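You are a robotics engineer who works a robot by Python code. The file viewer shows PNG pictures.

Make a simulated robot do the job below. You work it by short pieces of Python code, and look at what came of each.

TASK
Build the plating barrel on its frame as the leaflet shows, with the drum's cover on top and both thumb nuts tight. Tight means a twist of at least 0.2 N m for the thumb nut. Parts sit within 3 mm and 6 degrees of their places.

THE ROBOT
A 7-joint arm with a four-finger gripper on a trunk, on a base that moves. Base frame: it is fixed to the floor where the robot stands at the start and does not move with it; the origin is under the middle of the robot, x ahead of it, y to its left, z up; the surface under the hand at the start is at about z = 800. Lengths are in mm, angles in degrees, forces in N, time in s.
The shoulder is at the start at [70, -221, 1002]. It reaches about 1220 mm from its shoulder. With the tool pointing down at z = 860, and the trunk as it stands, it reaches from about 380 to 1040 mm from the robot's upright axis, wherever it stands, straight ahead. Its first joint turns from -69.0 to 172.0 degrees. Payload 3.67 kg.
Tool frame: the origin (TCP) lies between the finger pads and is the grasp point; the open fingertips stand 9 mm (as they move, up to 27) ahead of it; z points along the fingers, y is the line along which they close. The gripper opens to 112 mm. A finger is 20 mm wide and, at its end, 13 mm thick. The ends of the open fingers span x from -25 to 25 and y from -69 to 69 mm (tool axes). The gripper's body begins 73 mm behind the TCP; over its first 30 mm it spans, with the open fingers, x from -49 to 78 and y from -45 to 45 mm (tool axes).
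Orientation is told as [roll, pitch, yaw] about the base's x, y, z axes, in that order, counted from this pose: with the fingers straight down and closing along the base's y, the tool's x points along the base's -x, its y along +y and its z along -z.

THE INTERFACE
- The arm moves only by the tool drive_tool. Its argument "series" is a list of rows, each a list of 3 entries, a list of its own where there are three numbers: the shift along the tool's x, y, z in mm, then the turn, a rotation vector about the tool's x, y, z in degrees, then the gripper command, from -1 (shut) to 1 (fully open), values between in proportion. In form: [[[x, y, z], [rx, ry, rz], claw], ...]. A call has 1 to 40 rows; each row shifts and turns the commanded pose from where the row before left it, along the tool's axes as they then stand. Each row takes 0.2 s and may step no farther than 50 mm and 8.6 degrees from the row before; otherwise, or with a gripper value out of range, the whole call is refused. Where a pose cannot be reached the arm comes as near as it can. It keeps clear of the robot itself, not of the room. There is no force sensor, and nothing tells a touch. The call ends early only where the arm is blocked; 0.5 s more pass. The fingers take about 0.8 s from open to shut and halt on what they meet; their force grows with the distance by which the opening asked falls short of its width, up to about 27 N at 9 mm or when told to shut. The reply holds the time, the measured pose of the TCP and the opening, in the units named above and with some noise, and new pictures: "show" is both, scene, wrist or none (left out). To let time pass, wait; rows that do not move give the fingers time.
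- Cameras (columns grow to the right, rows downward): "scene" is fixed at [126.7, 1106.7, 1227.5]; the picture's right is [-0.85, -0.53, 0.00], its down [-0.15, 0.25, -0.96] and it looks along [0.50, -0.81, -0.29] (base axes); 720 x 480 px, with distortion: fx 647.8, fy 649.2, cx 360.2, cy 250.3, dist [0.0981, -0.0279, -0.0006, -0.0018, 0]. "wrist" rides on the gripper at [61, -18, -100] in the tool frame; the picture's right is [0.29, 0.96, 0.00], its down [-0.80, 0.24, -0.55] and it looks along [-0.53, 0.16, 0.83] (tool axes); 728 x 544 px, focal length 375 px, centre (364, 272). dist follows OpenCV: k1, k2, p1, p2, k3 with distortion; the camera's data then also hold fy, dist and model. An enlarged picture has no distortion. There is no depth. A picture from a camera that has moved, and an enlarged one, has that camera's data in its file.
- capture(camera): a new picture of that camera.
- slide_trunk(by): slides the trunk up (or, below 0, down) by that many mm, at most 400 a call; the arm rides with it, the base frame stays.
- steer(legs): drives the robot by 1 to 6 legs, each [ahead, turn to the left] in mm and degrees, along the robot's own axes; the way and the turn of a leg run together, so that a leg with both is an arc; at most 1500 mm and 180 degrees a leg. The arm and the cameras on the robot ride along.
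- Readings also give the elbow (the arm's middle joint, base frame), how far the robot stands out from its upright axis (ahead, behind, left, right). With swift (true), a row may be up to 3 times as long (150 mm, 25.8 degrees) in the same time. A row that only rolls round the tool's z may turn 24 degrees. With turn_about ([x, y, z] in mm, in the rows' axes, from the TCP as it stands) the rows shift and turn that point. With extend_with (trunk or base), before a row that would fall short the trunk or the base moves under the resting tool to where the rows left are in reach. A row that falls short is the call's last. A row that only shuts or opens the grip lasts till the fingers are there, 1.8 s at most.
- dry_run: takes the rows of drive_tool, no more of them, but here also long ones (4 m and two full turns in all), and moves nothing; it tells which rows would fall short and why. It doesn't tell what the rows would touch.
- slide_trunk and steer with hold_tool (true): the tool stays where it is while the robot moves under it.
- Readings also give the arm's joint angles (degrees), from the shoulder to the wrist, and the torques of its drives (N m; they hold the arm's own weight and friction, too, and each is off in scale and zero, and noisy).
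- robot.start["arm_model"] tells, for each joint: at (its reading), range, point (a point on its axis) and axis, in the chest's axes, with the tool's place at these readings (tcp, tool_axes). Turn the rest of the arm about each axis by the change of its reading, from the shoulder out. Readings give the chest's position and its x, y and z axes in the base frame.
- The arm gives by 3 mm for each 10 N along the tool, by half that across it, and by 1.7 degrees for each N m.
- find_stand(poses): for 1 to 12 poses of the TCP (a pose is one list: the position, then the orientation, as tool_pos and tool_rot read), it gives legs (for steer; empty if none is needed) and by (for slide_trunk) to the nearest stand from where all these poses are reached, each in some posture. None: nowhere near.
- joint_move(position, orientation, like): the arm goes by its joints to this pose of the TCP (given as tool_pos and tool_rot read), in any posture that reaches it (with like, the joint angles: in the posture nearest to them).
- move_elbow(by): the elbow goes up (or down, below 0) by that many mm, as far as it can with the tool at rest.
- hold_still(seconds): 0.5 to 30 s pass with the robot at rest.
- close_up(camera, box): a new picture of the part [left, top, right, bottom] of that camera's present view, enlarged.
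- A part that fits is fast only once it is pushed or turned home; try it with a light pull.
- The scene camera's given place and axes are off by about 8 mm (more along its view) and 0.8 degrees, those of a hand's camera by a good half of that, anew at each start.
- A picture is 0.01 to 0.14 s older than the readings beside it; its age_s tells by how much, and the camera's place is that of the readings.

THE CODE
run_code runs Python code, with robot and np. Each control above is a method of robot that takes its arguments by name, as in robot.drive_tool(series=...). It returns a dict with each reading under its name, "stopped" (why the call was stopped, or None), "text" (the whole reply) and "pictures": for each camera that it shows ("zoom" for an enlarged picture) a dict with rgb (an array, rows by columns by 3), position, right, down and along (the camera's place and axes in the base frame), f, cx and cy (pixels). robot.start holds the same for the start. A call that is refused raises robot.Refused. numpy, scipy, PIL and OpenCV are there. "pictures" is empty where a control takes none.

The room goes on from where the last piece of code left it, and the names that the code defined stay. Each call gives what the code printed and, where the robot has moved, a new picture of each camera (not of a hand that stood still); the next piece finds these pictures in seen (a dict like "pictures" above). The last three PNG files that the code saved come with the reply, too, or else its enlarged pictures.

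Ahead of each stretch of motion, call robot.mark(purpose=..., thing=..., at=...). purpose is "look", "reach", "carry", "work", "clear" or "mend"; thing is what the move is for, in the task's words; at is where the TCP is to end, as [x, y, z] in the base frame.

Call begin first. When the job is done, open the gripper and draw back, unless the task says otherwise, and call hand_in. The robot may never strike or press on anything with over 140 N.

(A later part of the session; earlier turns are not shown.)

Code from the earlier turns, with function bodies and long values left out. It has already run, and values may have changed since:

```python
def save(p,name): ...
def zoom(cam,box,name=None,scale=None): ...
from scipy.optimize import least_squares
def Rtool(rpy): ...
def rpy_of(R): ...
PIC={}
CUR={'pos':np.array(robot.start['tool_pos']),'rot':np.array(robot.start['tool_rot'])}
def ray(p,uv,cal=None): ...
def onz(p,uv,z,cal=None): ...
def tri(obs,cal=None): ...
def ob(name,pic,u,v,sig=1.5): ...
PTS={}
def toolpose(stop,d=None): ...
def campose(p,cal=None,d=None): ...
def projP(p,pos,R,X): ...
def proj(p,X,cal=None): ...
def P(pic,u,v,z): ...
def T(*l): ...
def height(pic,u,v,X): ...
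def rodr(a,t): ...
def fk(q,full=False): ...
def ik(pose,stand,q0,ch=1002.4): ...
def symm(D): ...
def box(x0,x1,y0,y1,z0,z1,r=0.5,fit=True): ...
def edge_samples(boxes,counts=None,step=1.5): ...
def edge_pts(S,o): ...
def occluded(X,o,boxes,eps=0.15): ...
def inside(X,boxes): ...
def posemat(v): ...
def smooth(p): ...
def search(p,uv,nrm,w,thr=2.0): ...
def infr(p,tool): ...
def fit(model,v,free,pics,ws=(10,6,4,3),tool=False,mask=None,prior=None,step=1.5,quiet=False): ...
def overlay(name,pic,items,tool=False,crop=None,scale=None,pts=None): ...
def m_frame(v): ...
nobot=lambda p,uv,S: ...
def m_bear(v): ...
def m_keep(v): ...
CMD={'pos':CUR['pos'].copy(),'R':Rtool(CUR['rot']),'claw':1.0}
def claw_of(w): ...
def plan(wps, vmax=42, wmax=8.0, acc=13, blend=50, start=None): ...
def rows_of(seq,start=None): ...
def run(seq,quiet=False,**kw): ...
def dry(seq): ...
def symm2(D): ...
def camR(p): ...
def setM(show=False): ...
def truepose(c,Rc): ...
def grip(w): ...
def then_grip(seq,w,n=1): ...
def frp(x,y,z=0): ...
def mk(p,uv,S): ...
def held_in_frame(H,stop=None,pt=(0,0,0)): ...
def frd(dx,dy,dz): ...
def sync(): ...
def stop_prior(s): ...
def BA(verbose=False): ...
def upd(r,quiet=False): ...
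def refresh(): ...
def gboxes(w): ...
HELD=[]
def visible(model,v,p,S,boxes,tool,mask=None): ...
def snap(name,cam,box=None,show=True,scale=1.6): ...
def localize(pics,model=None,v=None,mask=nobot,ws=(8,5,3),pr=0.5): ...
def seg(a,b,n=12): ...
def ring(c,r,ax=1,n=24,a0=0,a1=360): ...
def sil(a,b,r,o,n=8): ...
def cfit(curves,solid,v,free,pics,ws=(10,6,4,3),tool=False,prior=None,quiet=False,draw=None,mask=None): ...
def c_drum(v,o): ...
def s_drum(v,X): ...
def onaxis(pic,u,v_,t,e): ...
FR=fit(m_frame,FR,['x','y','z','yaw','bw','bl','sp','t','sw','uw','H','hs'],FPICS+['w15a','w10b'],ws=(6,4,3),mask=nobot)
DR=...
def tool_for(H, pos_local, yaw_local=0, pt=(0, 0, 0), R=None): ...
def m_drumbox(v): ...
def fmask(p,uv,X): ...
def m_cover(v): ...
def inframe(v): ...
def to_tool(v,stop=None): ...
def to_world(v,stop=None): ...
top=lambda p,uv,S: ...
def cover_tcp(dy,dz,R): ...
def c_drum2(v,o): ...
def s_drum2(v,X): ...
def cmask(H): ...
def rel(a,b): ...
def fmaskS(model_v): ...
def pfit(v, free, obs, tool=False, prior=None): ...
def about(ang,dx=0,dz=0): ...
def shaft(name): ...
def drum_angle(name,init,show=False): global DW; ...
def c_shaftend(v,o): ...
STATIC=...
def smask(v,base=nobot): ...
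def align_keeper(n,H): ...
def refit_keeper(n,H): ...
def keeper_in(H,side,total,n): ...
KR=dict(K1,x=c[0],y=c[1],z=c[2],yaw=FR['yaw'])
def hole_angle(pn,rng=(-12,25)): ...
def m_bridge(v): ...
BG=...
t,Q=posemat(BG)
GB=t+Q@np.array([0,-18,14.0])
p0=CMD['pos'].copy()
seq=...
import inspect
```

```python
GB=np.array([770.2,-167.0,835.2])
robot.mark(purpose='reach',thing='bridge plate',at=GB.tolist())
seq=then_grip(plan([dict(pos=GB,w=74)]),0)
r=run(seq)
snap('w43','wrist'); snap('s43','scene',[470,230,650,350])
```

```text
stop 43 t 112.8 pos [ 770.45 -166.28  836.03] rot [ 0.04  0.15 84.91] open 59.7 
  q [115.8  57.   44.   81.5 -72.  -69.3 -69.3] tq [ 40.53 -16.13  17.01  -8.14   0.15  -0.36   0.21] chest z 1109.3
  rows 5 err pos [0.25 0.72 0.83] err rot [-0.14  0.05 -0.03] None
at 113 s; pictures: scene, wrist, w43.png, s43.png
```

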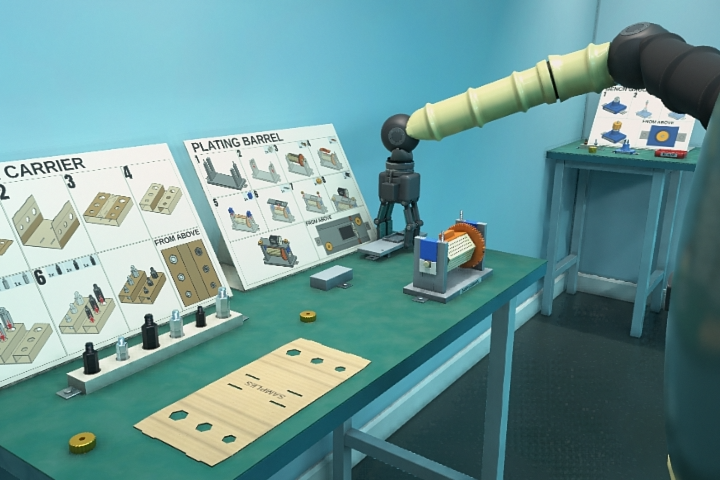

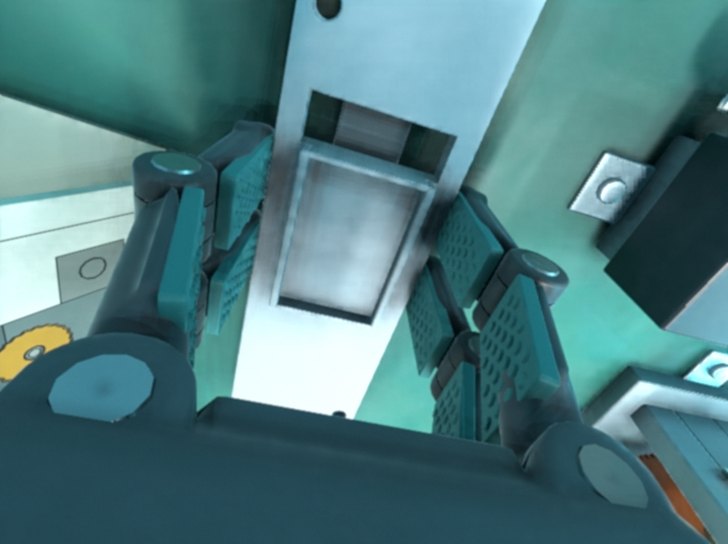

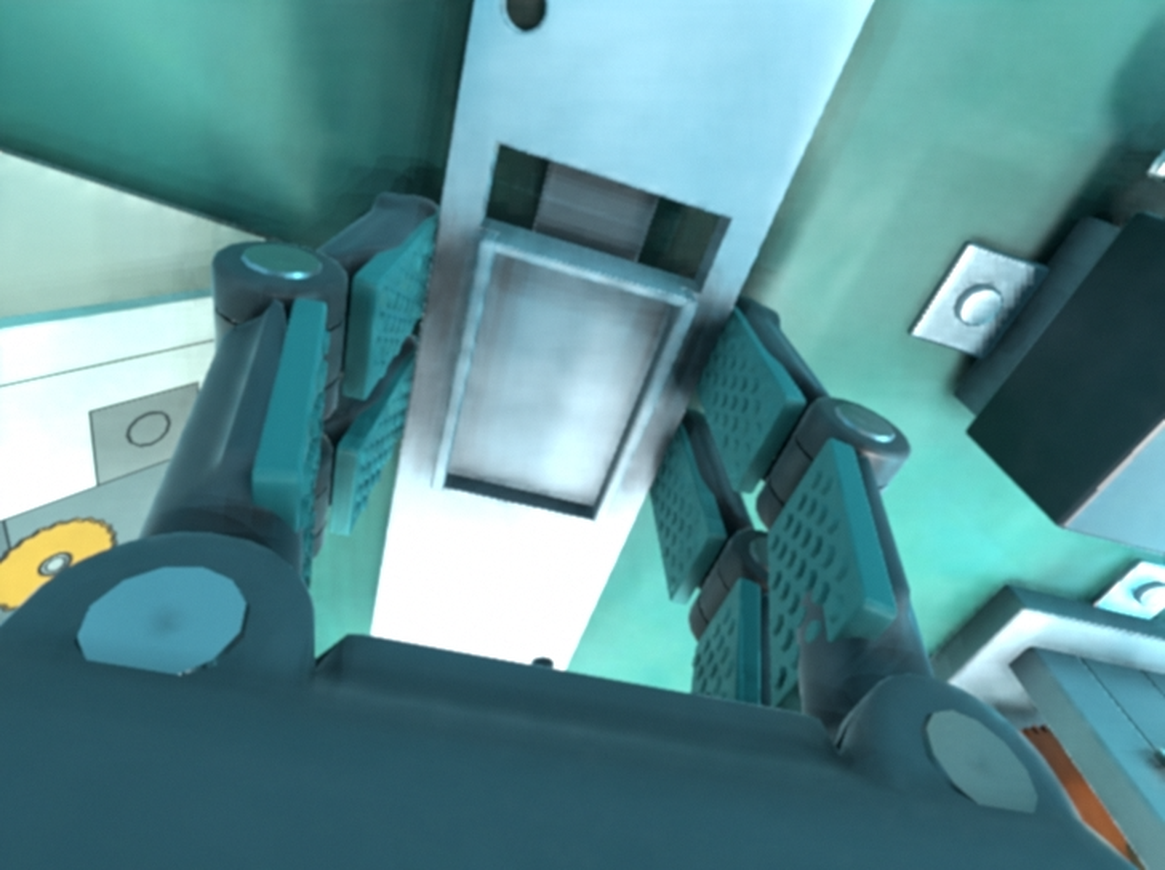

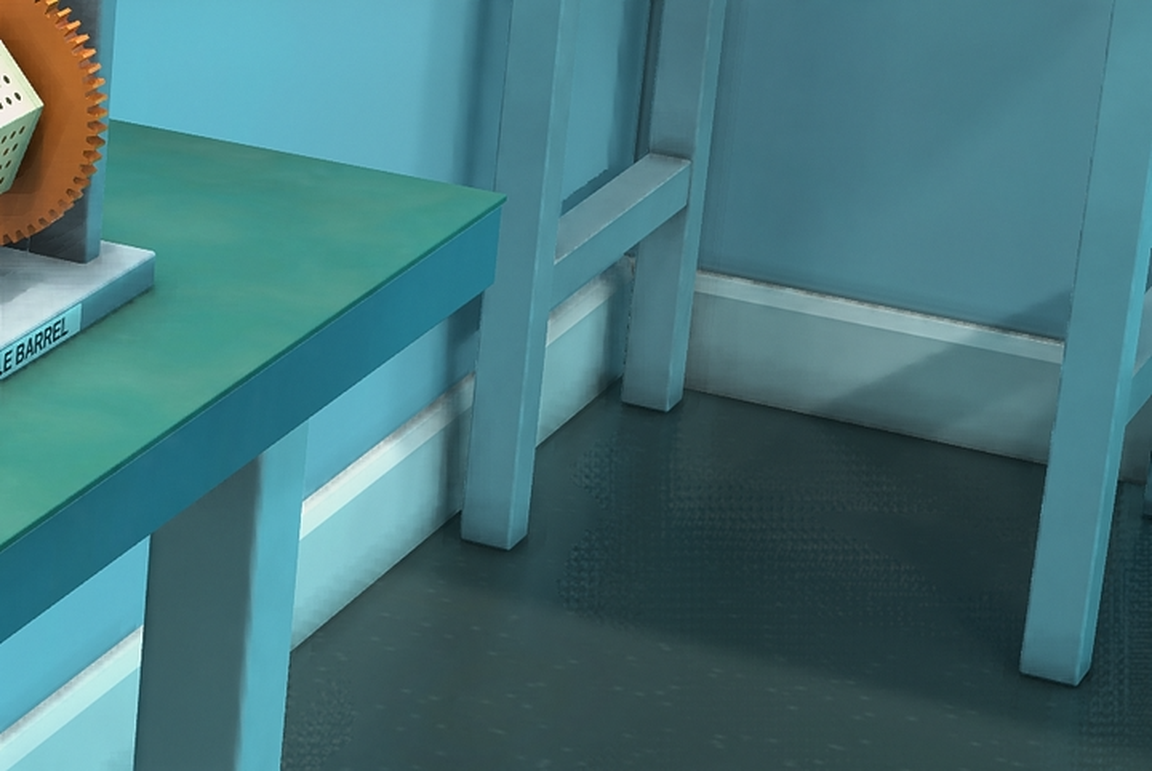

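```python
HB=to_tool(BG,43) if 'stop' in inspect.signature(to_tool).parameters else None
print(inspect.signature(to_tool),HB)
HB=fit(m_bridge,HB,['x','y','z','yaw','roll','pitch'],['w43'],tool=True,prior={'x':1,'y':1,'z':1,'yaw':1,'roll':1,'pitch':1})
overlay('o.png','w43',[(m_bridge,HB,True)])
RB=Rtool([0,0,85.03])
tB=tool_for(HB,(0.25,0,116.3+28),R=RB); print(tB)
```

```text
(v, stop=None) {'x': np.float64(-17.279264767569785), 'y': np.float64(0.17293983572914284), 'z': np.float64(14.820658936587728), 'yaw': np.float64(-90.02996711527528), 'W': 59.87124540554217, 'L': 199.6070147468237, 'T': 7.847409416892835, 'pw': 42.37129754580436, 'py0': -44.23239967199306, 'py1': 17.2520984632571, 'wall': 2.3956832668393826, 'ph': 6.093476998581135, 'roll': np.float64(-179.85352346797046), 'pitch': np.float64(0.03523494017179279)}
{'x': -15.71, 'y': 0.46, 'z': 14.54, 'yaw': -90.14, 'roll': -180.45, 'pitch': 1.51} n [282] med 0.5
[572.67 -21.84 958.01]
at 113 s; pictures: o.png
```

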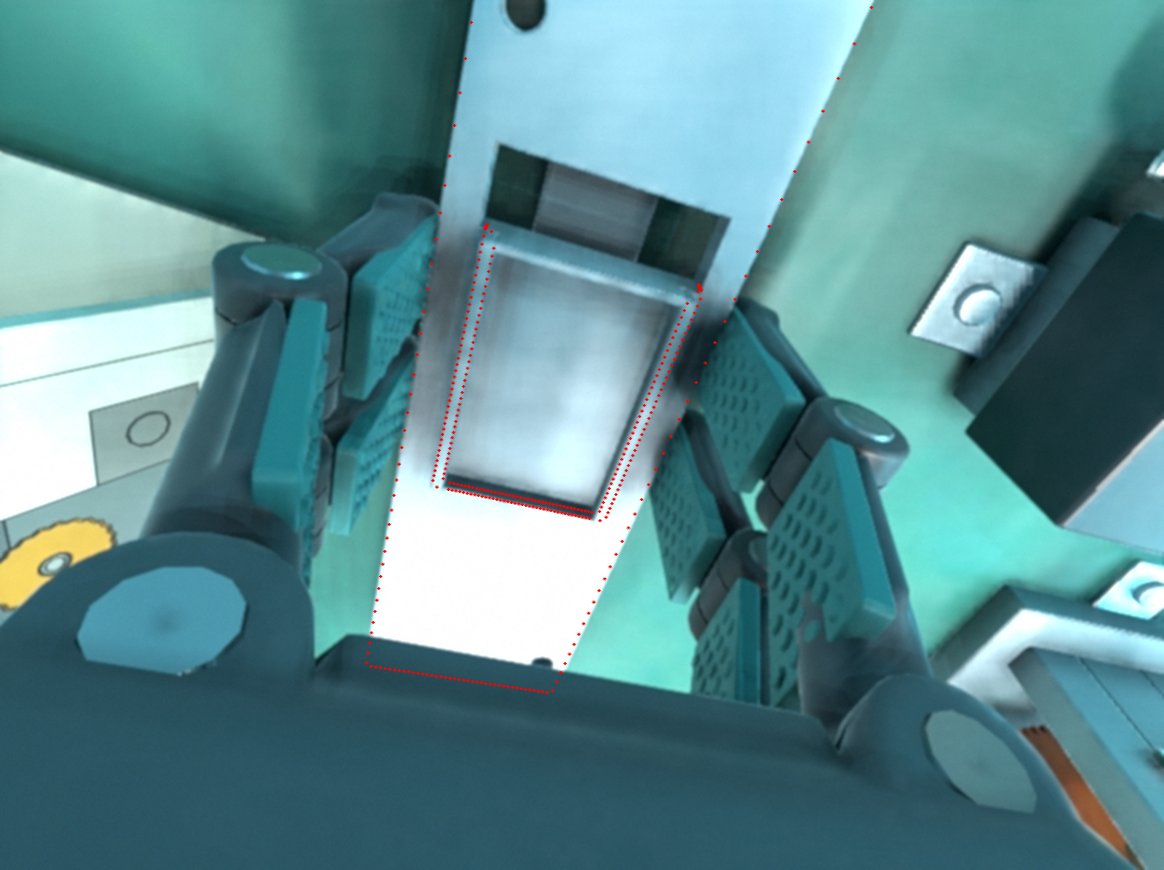

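```python
snap('w43a','wrist',[290,0,470,135]); snap('w43b','wrist',[260,300,440,435]); snap('s43b','scene',[340,210,460,290])
```

```text
at 113 s; pictures: w43a.png, w43b.png, s43b.png
```

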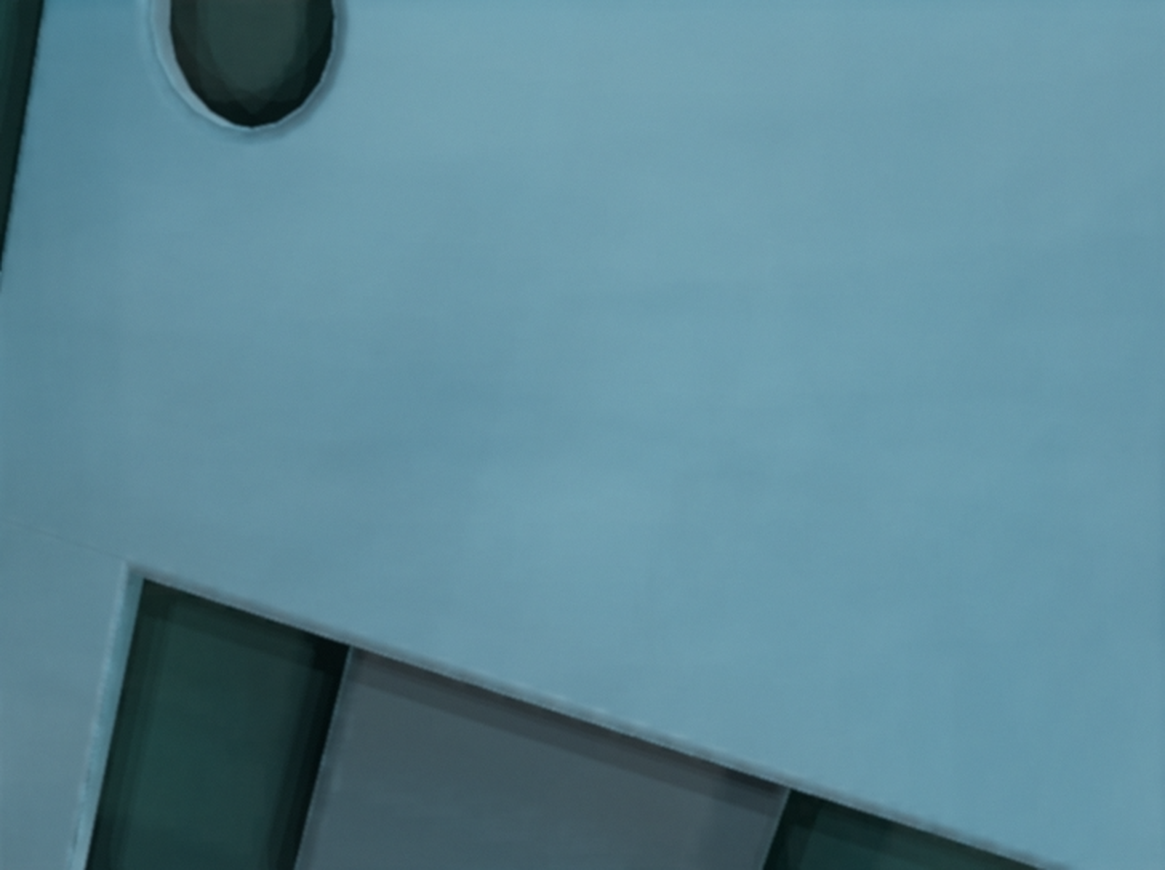

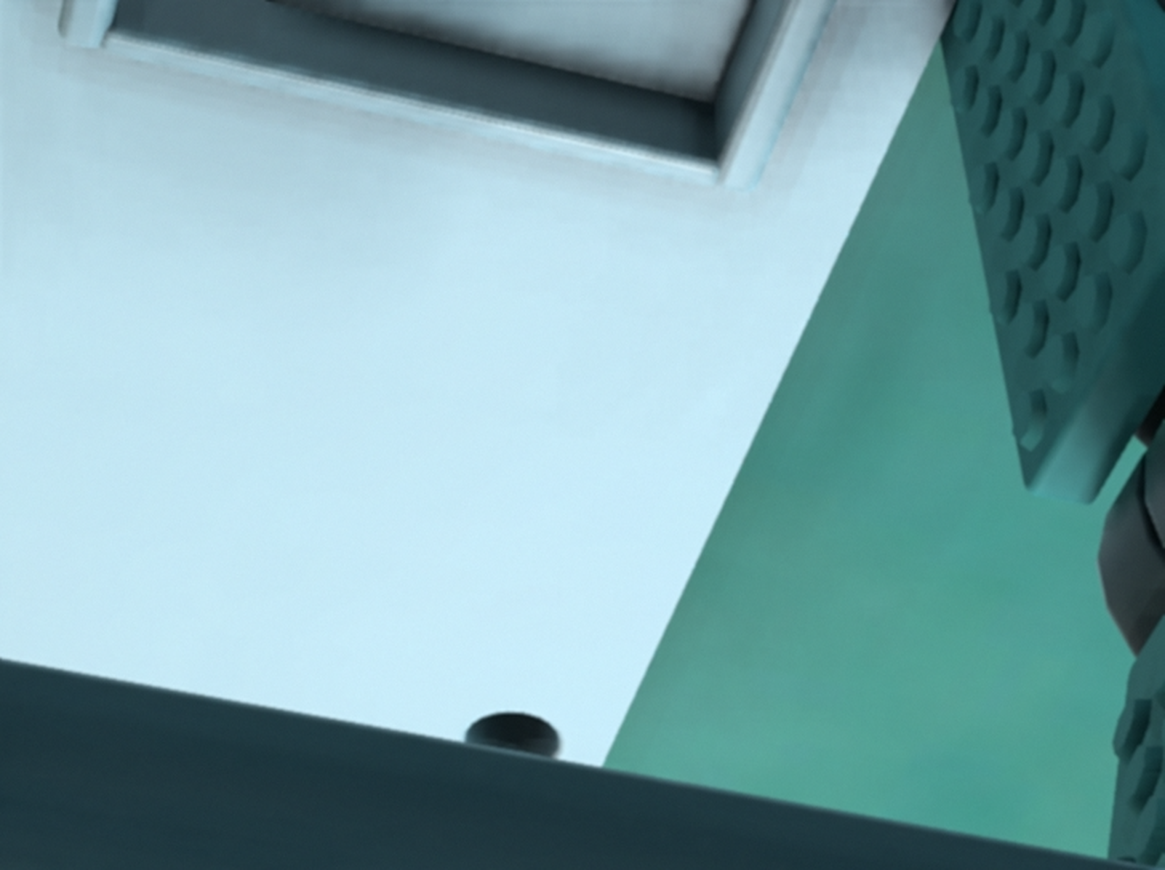

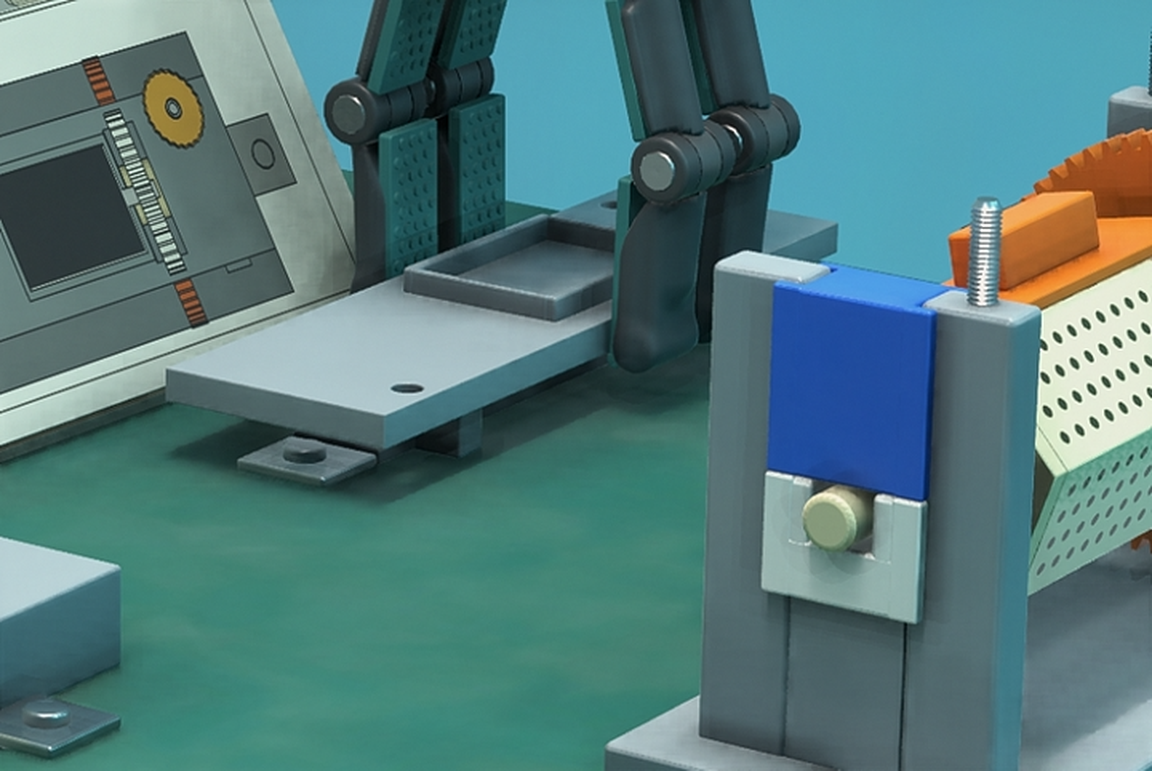

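```python
HB0=to_tool(BG,43)
def onlocal(pic,u,v,H,z=0,tool=True):
    p=PIC[pic]; pos,R=infr(p,tool); t,Q=posemat(H)
    # intersect the ray with local plane z
    def res(x): return projP(p,pos,R,t+Q@np.array([x[0],x[1],z]))[0]*p['scale']-[u,v]
    return least_squares(res,[0.,0.]).x
print('L hole',onlocal('w43b',513,738,HB0), onlocal('w43b',466,738,HB0), onlocal('w43b',561,742,HB0), onlocal('w43b',513,712,HB0))
print('R hole',onlocal('w43a',153,20,HB0), onlocal('w43a',343,20,HB0), onlocal('w43a',250,135,HB0))
print('slot',onlocal('w43a',129,565,HB0), onlocal('w43',732,217,HB0))
print('42:',onlocal('w42b',537,12,BG,tool=False),onlocal('w42b',546,569,BG,tool=False),onlocal('w42b',514,117,BG,tool=False),onlocal('w42b',695,177,BG,tool=False))
print('scene L',onlocal('s43b',407,388,HB0), onlocal('s43b',166,370,HB0), onlocal('s43b',384,417,HB0))
```

```text
L hole [-23.09  81.45] [-19.61  82.48] [-26.79  80.88] [-22.27  78.34]
R hole [ 25.94 -78.19] [ 18.82 -80.35] [ 21.4  -75.66]
slot [ 22.69 -59.  ] [-22.63 -59.09]
42: [ 22.48 -79.81] [-22.63  80.98] [ 22.57 -59.18] [-22.29 -59.34]
scene L [-22.53  79.49] [ 28.52 101.09] [-30.56 100.63]
at 113 s; pictures: none, as the robot has not moved
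```

```python
BG.update(hx=22.5,hy=80.0,hr=3.7,sy=-59.2,sx=22.5,L=200.,W=60.,T=8.)
def c_bridge(v,o):
    W,L,T=v['W']/2,v['L']/2,v['T']
    C=[ring((v['hx'],-v['hy'],0),v['hr'],2,24),ring((-v['hx'],v['hy'],0),v['hr'],2,24),
       seg((W,-L,0),(W,L,0),50),seg((-W,-L,0),(-W,L,0),50),seg((-W,L,0),(W,L,0),16),seg((-W,-L,0),(W,-L,0),16),
       seg((-v['sx'],v['sy'],0),(v['sx'],v['sy'],0),20),
       seg((W,-L,-T),(W,L,-T),30),seg((-W,-L,-T),(-W,L,-T),30),seg((-W,L,-T),(W,L,-T),16),seg((W,L,-T),(W,L,0),5),seg((-W,L,-T),(-W,L,0),5),seg((-W,-L,-T),(-W,-L,0),5)]
    return C
def s_bridge(v,X):
    a=(abs(X[:,0])<v['W']/2-0.05)&(abs(X[:,1])<v['L']/2-0.05)&(X[:,2]<-0.05)&(X[:,2]>-v['T']+0.05)
    b=(abs(X[:,0])<v['pw']/2)&(X[:,1]>v['py0'])&(X[:,1]<v['py1'])&(X[:,2]>0)&(X[:,2]<v['ph'])
    return a|b
def palm_mask(p,uv,X):
    if p.get('cam','')=='scene' or p['rgb'].shape[1]==720: return np.ones(len(uv),bool)
    return X[:,1]<82
HB0=to_tool(BG,43)
HB=cfit(c_bridge,s_bridge,HB0,['x','y','z','yaw','roll','pitch'],['w43','w43a','w43b'],ws=(10,6,4),tool=True,prior={'x':1,'y':1,'z':1,'yaw':1,'roll':1,'pitch':1},mask=palm_mask)
HB2=cfit(c_bridge,s_bridge,HB,['x','y','z','yaw','roll','pitch'],['w43','w43a','w43b','s43b'],ws=(10,6,4),tool=True,prior={'x':1,'y':1,'z':1,'yaw':1,'roll':1,'pitch':1},mask=palm_mask,draw={'o1.png':'w43a','o2.png':'w43b','o3.png':'s43b'})
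```

```text
{'x': -17.71, 'y': 0.37, 'z': 14.53, 'yaw': -90.27, 'roll': -179.91, 'pitch': -0.66} n [56, 34, 3] med 0.2
{'x': -17.73, 'y': 0.46, 'z': 14.68, 'yaw': -90.32, 'roll': -179.85, 'pitch': -0.17} n [57, 36, 4, 146] med 0.41
at 113 s; pictures: o1.png, o2.png, o3.png
```

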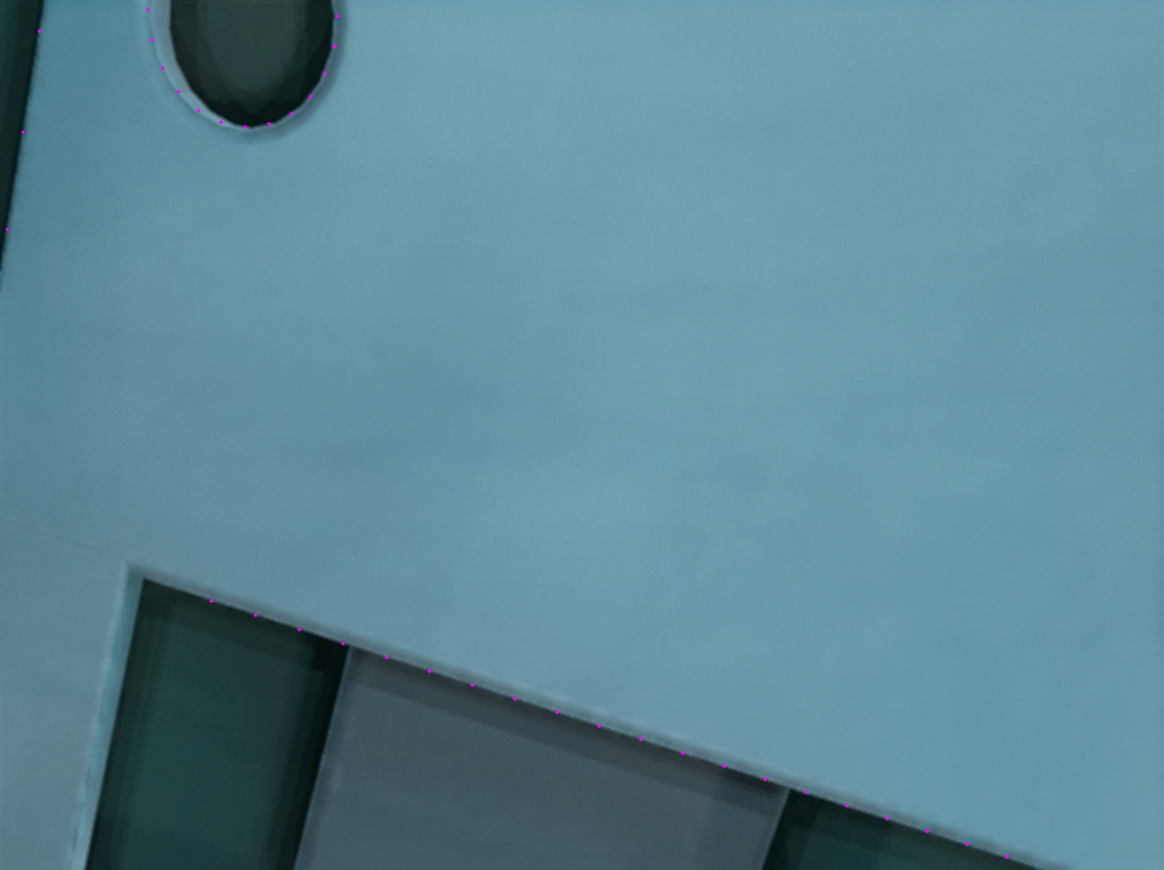

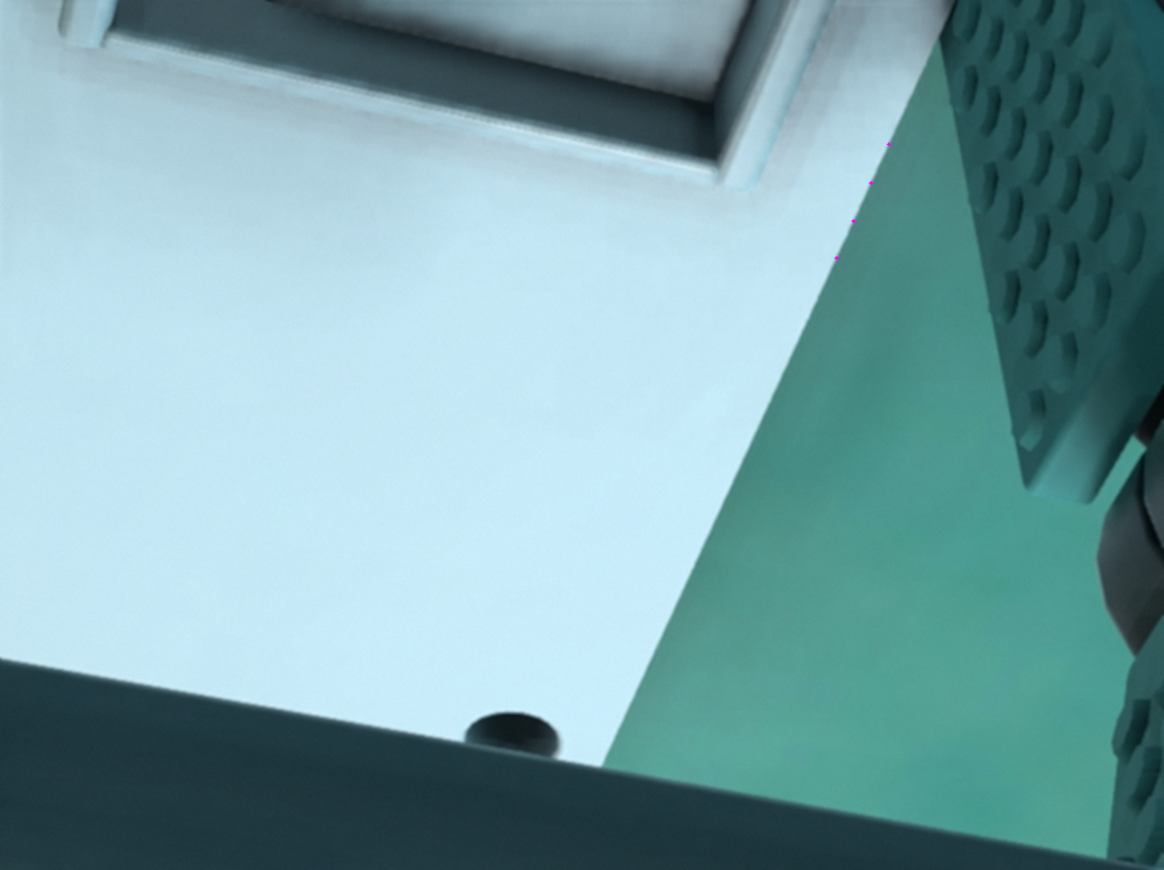

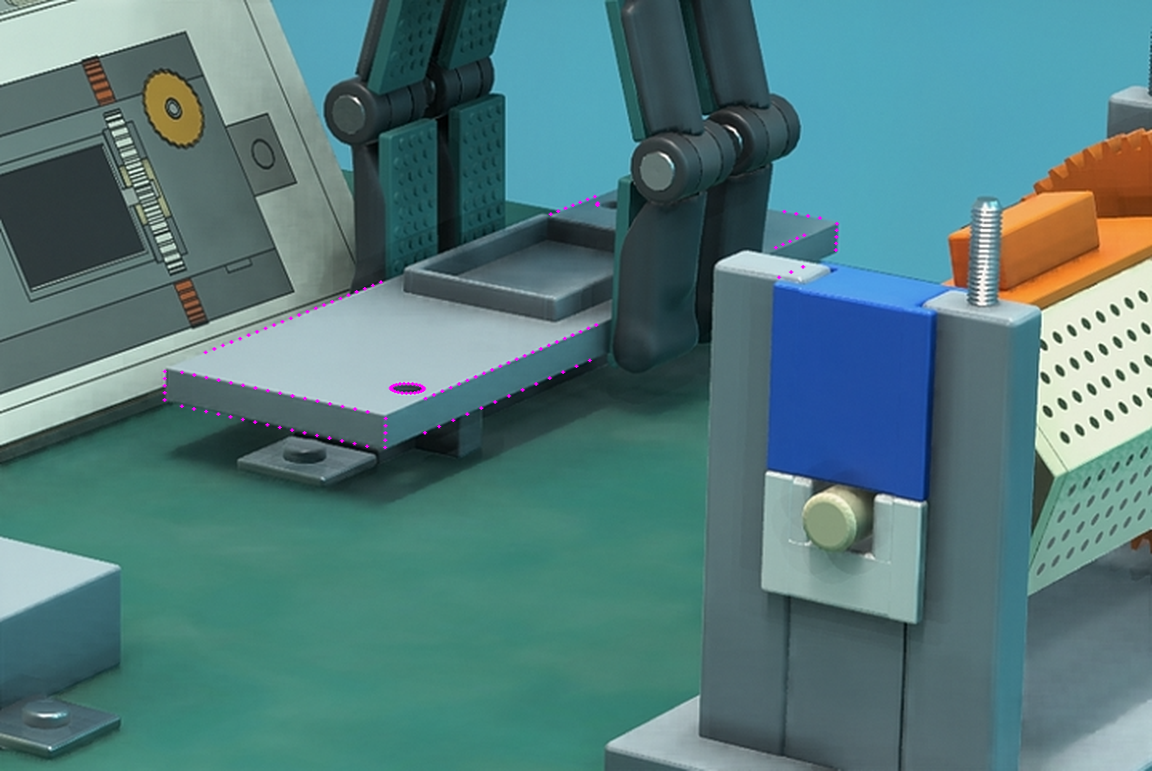

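```python
HB=HB2; HELD[:]=[(m_bridge,HB)]
h,Rh=posemat(HB); f,Rf=posemat(FR)
RB=Rf@Rh.T; print(rpy_of(RB))
RB=Rtool([0,0,rpy_of(RB)[2]])
tB=tool_for(HB,(0.25,0,116.4+26),R=RB); print(tB)
robot.mark(purpose='carry',thing='bridge plate',at=(tB-[0,0,26]).tolist())
seq=plan([dict(pos=CMD['pos']+[-12,0,130],b=55,v=35),dict(pos=tB+[0,0,14],R=RB,b=18),dict(pos=tB,R=RB,v=14)],vmax=40)
print(len(seq)); 
for s in seq: print(s[0])
```

```text
[-0.17  0.15 84.71]
[572.4  -23.85 956.24]
13
[ 769.65 -167.    841.15]
[ 768. -167.  859.]
[ 765.28 -167.    888.53]
[ 761.67 -166.59  921.87]
[ 748.94 -158.86  951.37]
[ 721.82 -138.94  965.79]
[ 691.45 -115.57  967.01]
[661.07 -92.17 967.83]
[630.7  -68.77 968.66]
[602.   -46.66 969.44]
[582.   -31.25 969.62]
[572.73 -24.1  962.18]
[572.4  -23.85 956.24]
at 113 s; pictures: none, as the robot has not moved
```

```python
r=run(seq)
snap('w44','wrist'); snap('w44a','wrist',[290,0,470,135]); snap('s44','scene',[400,180,520,260])
```

```text
stop 44 t 115.9 pos [572.39 -25.21 956.88] rot [ 0.01 -0.04 84.76] open 59.7 
  q [138.1  70.5  42.6 119.  -77.8 -82.2 -43.5] tq [ 27.44 -25.    17.98  -6.57   0.16  -0.2    0.11] chest z 1106.7
  rows 13 err pos [-0.01 -1.36  0.64] err rot [0.04 0.01 0.05] None
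at 116 s; pictures: scene, wrist, w44.png, w44a.png, s44.png
```

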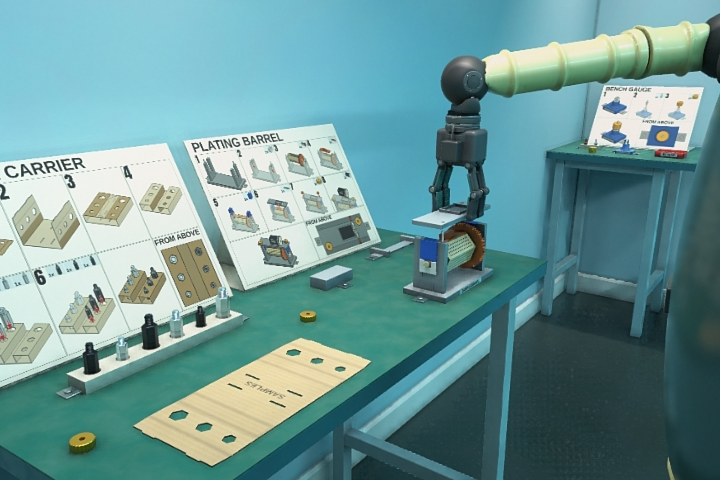

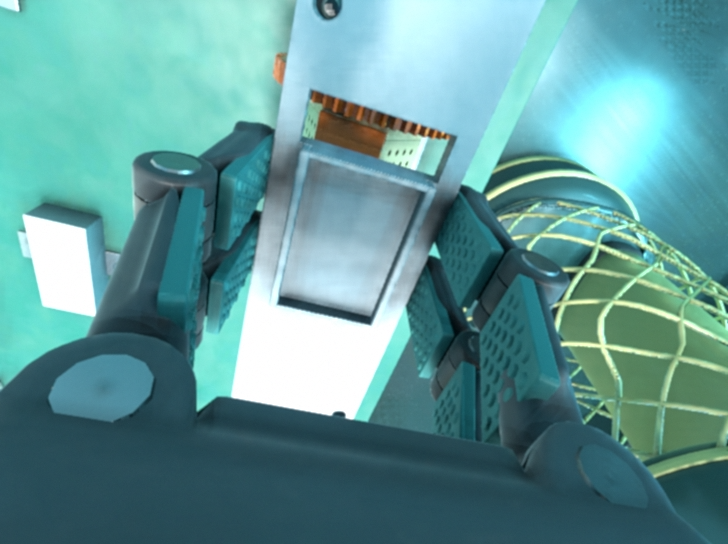

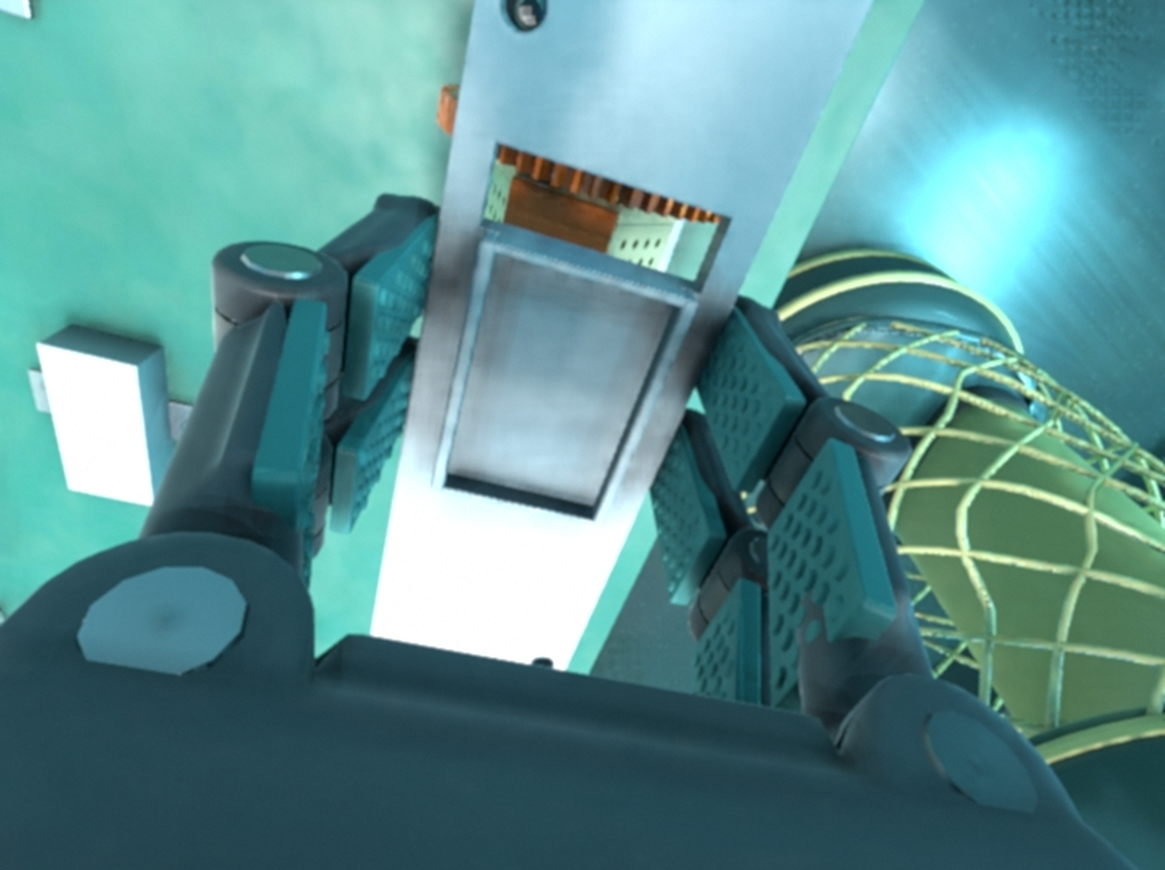

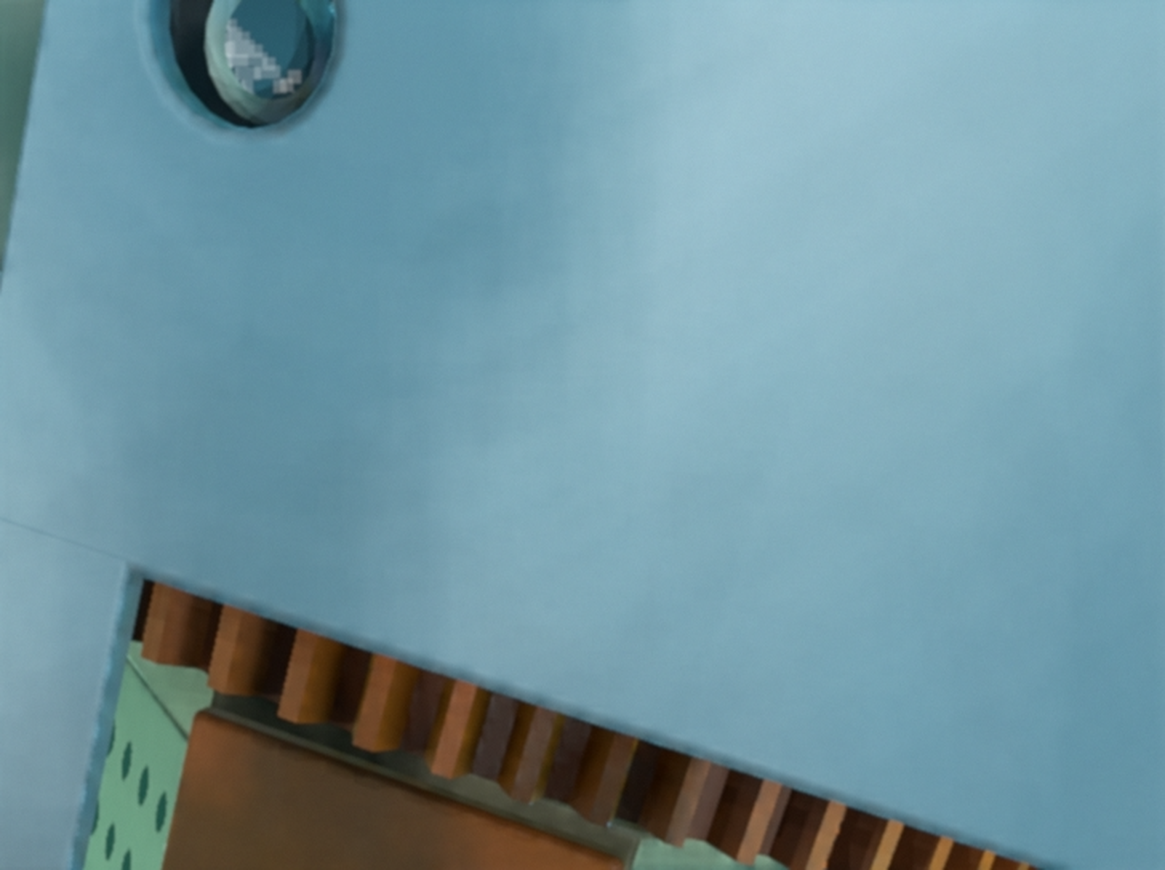

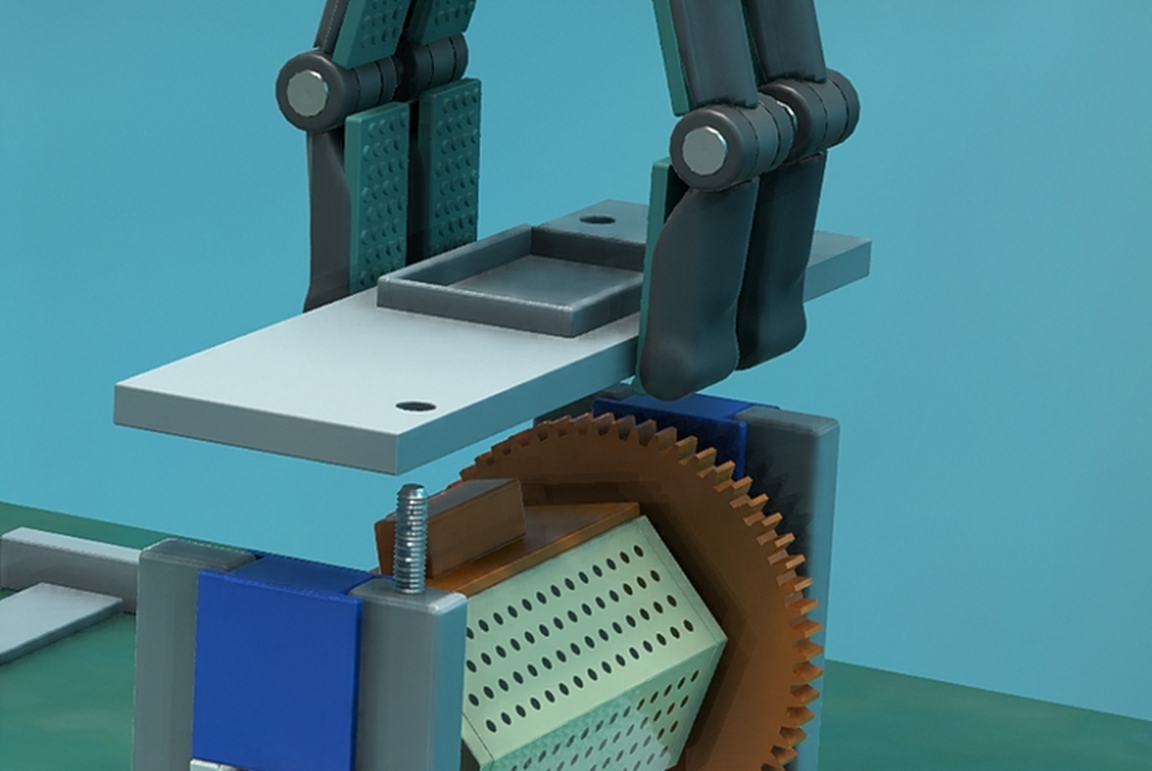

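```python
snap('w44z','wrist',[305,0,355,38],show=True); snap('s44z','scene',[425,212,461,248])
print(held_in_frame(HB))
print('stud R in bridge',onlocal('w44a',270,42,HB,z=-14.7))
HB3=cfit(c_bridge,s_bridge,HB,['x','y','z','yaw','roll','pitch'],['w44','w44a','s44'],ws=(10,6,4),tool=True,prior={'x':1,'y':1,'z':1,'yaw':1,'roll':1,'pitch':1},mask=palm_mask)
print(held_in_frame(HB3))
```

```text
(array([  0.34,  -1.35, 143.05]), array([0.19, 0.18, 0.05]))
stud R in bridge [ 22.34 -79.54]
{'x': -17.73, 'y': 0.21, 'z': 14.49, 'yaw': -90.1, 'roll': -179.83, 'pitch': -0.09} n [56, 36, 165] med 0.27
(array([  0.59,  -1.35, 143.24]), array([ 0.21,  0.1 , -0.17]))
at 116 s; pictures: w44z.png, s44z.png
```

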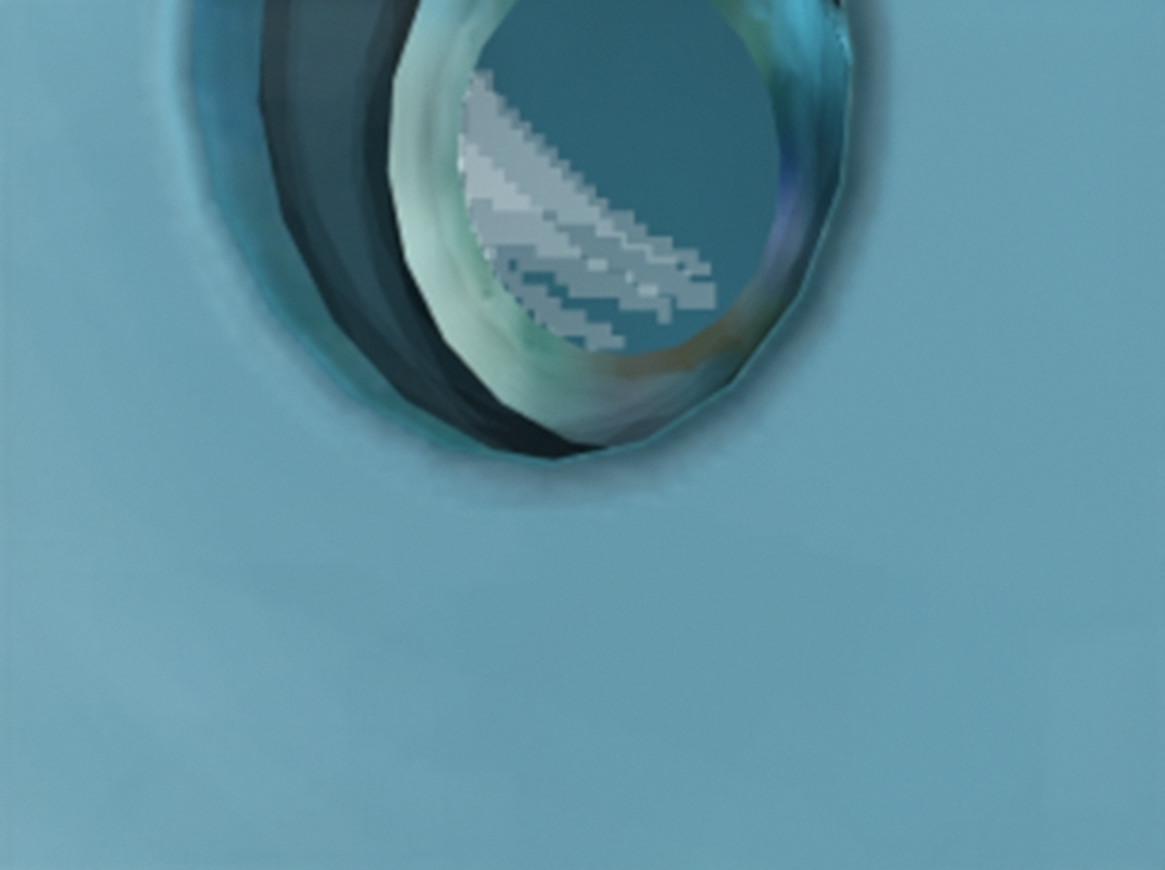

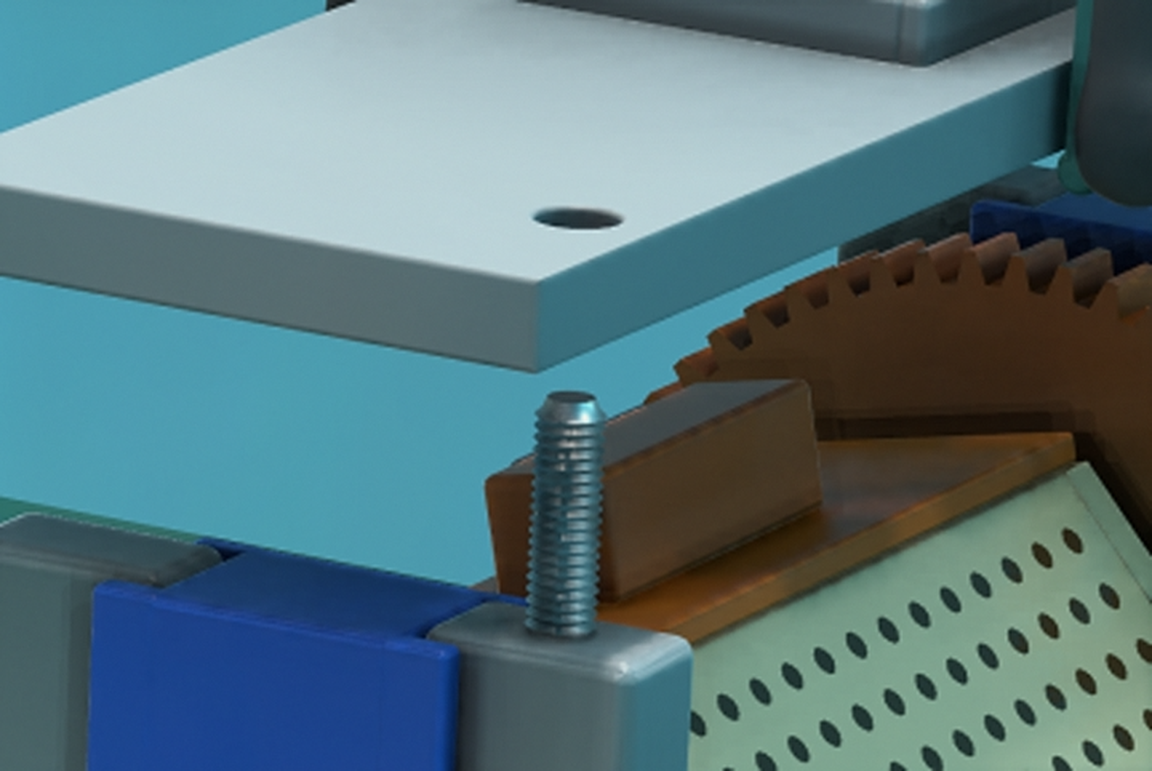

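```python
tB2=CMD['pos']+frd(0,0.25,-26.8)
robot.mark(purpose='carry',thing='bridge plate',at=tB2.tolist())
seq=plan([dict(pos=CMD['pos']+frd(0,0.25,-4),b=2,v=6),dict(pos=tB2,v=6)],acc=4)
r=run(seq)
snap('w45','wrist'); snap('s45','scene',[400,190,520,270])
HB4=cfit(c_bridge,s_bridge,HB3,['x','y','z','yaw','roll','pitch'],['w45','s45'],ws=(10,6,4),tool=True,prior={'x':1,'y':1,'z':1,'yaw':1,'roll':1,'pitch':1},mask=palm_mask)
print(held_in_frame(HB4))
```

```text
stop 45 t 117.6 pos [572.65 -23.48 930.25] rot [ 0.   -0.02 84.76] open 59.7 
  q [135.8  70.5  42.2 119.4 -79.7 -80.1 -42.9] tq [ 26.94 -23.74  17.94  -6.61   0.24  -0.24   0.19] chest z 1106.1
  rows 6 err pos [0.23 0.12 0.81] err rot [0.02 0.   0.05] None
{'x': -17.69, 'y': 0.39, 'z': 14.23, 'yaw': -90.22, 'roll': -179.79, 'pitch': -0.11} n [56, 164] med 0.32
(array([  0.52,   0.36, 116.87]), array([ 0.24,  0.11, -0.05]))
at 118 s; pictures: scene, wrist, w45.png, s45.png
```

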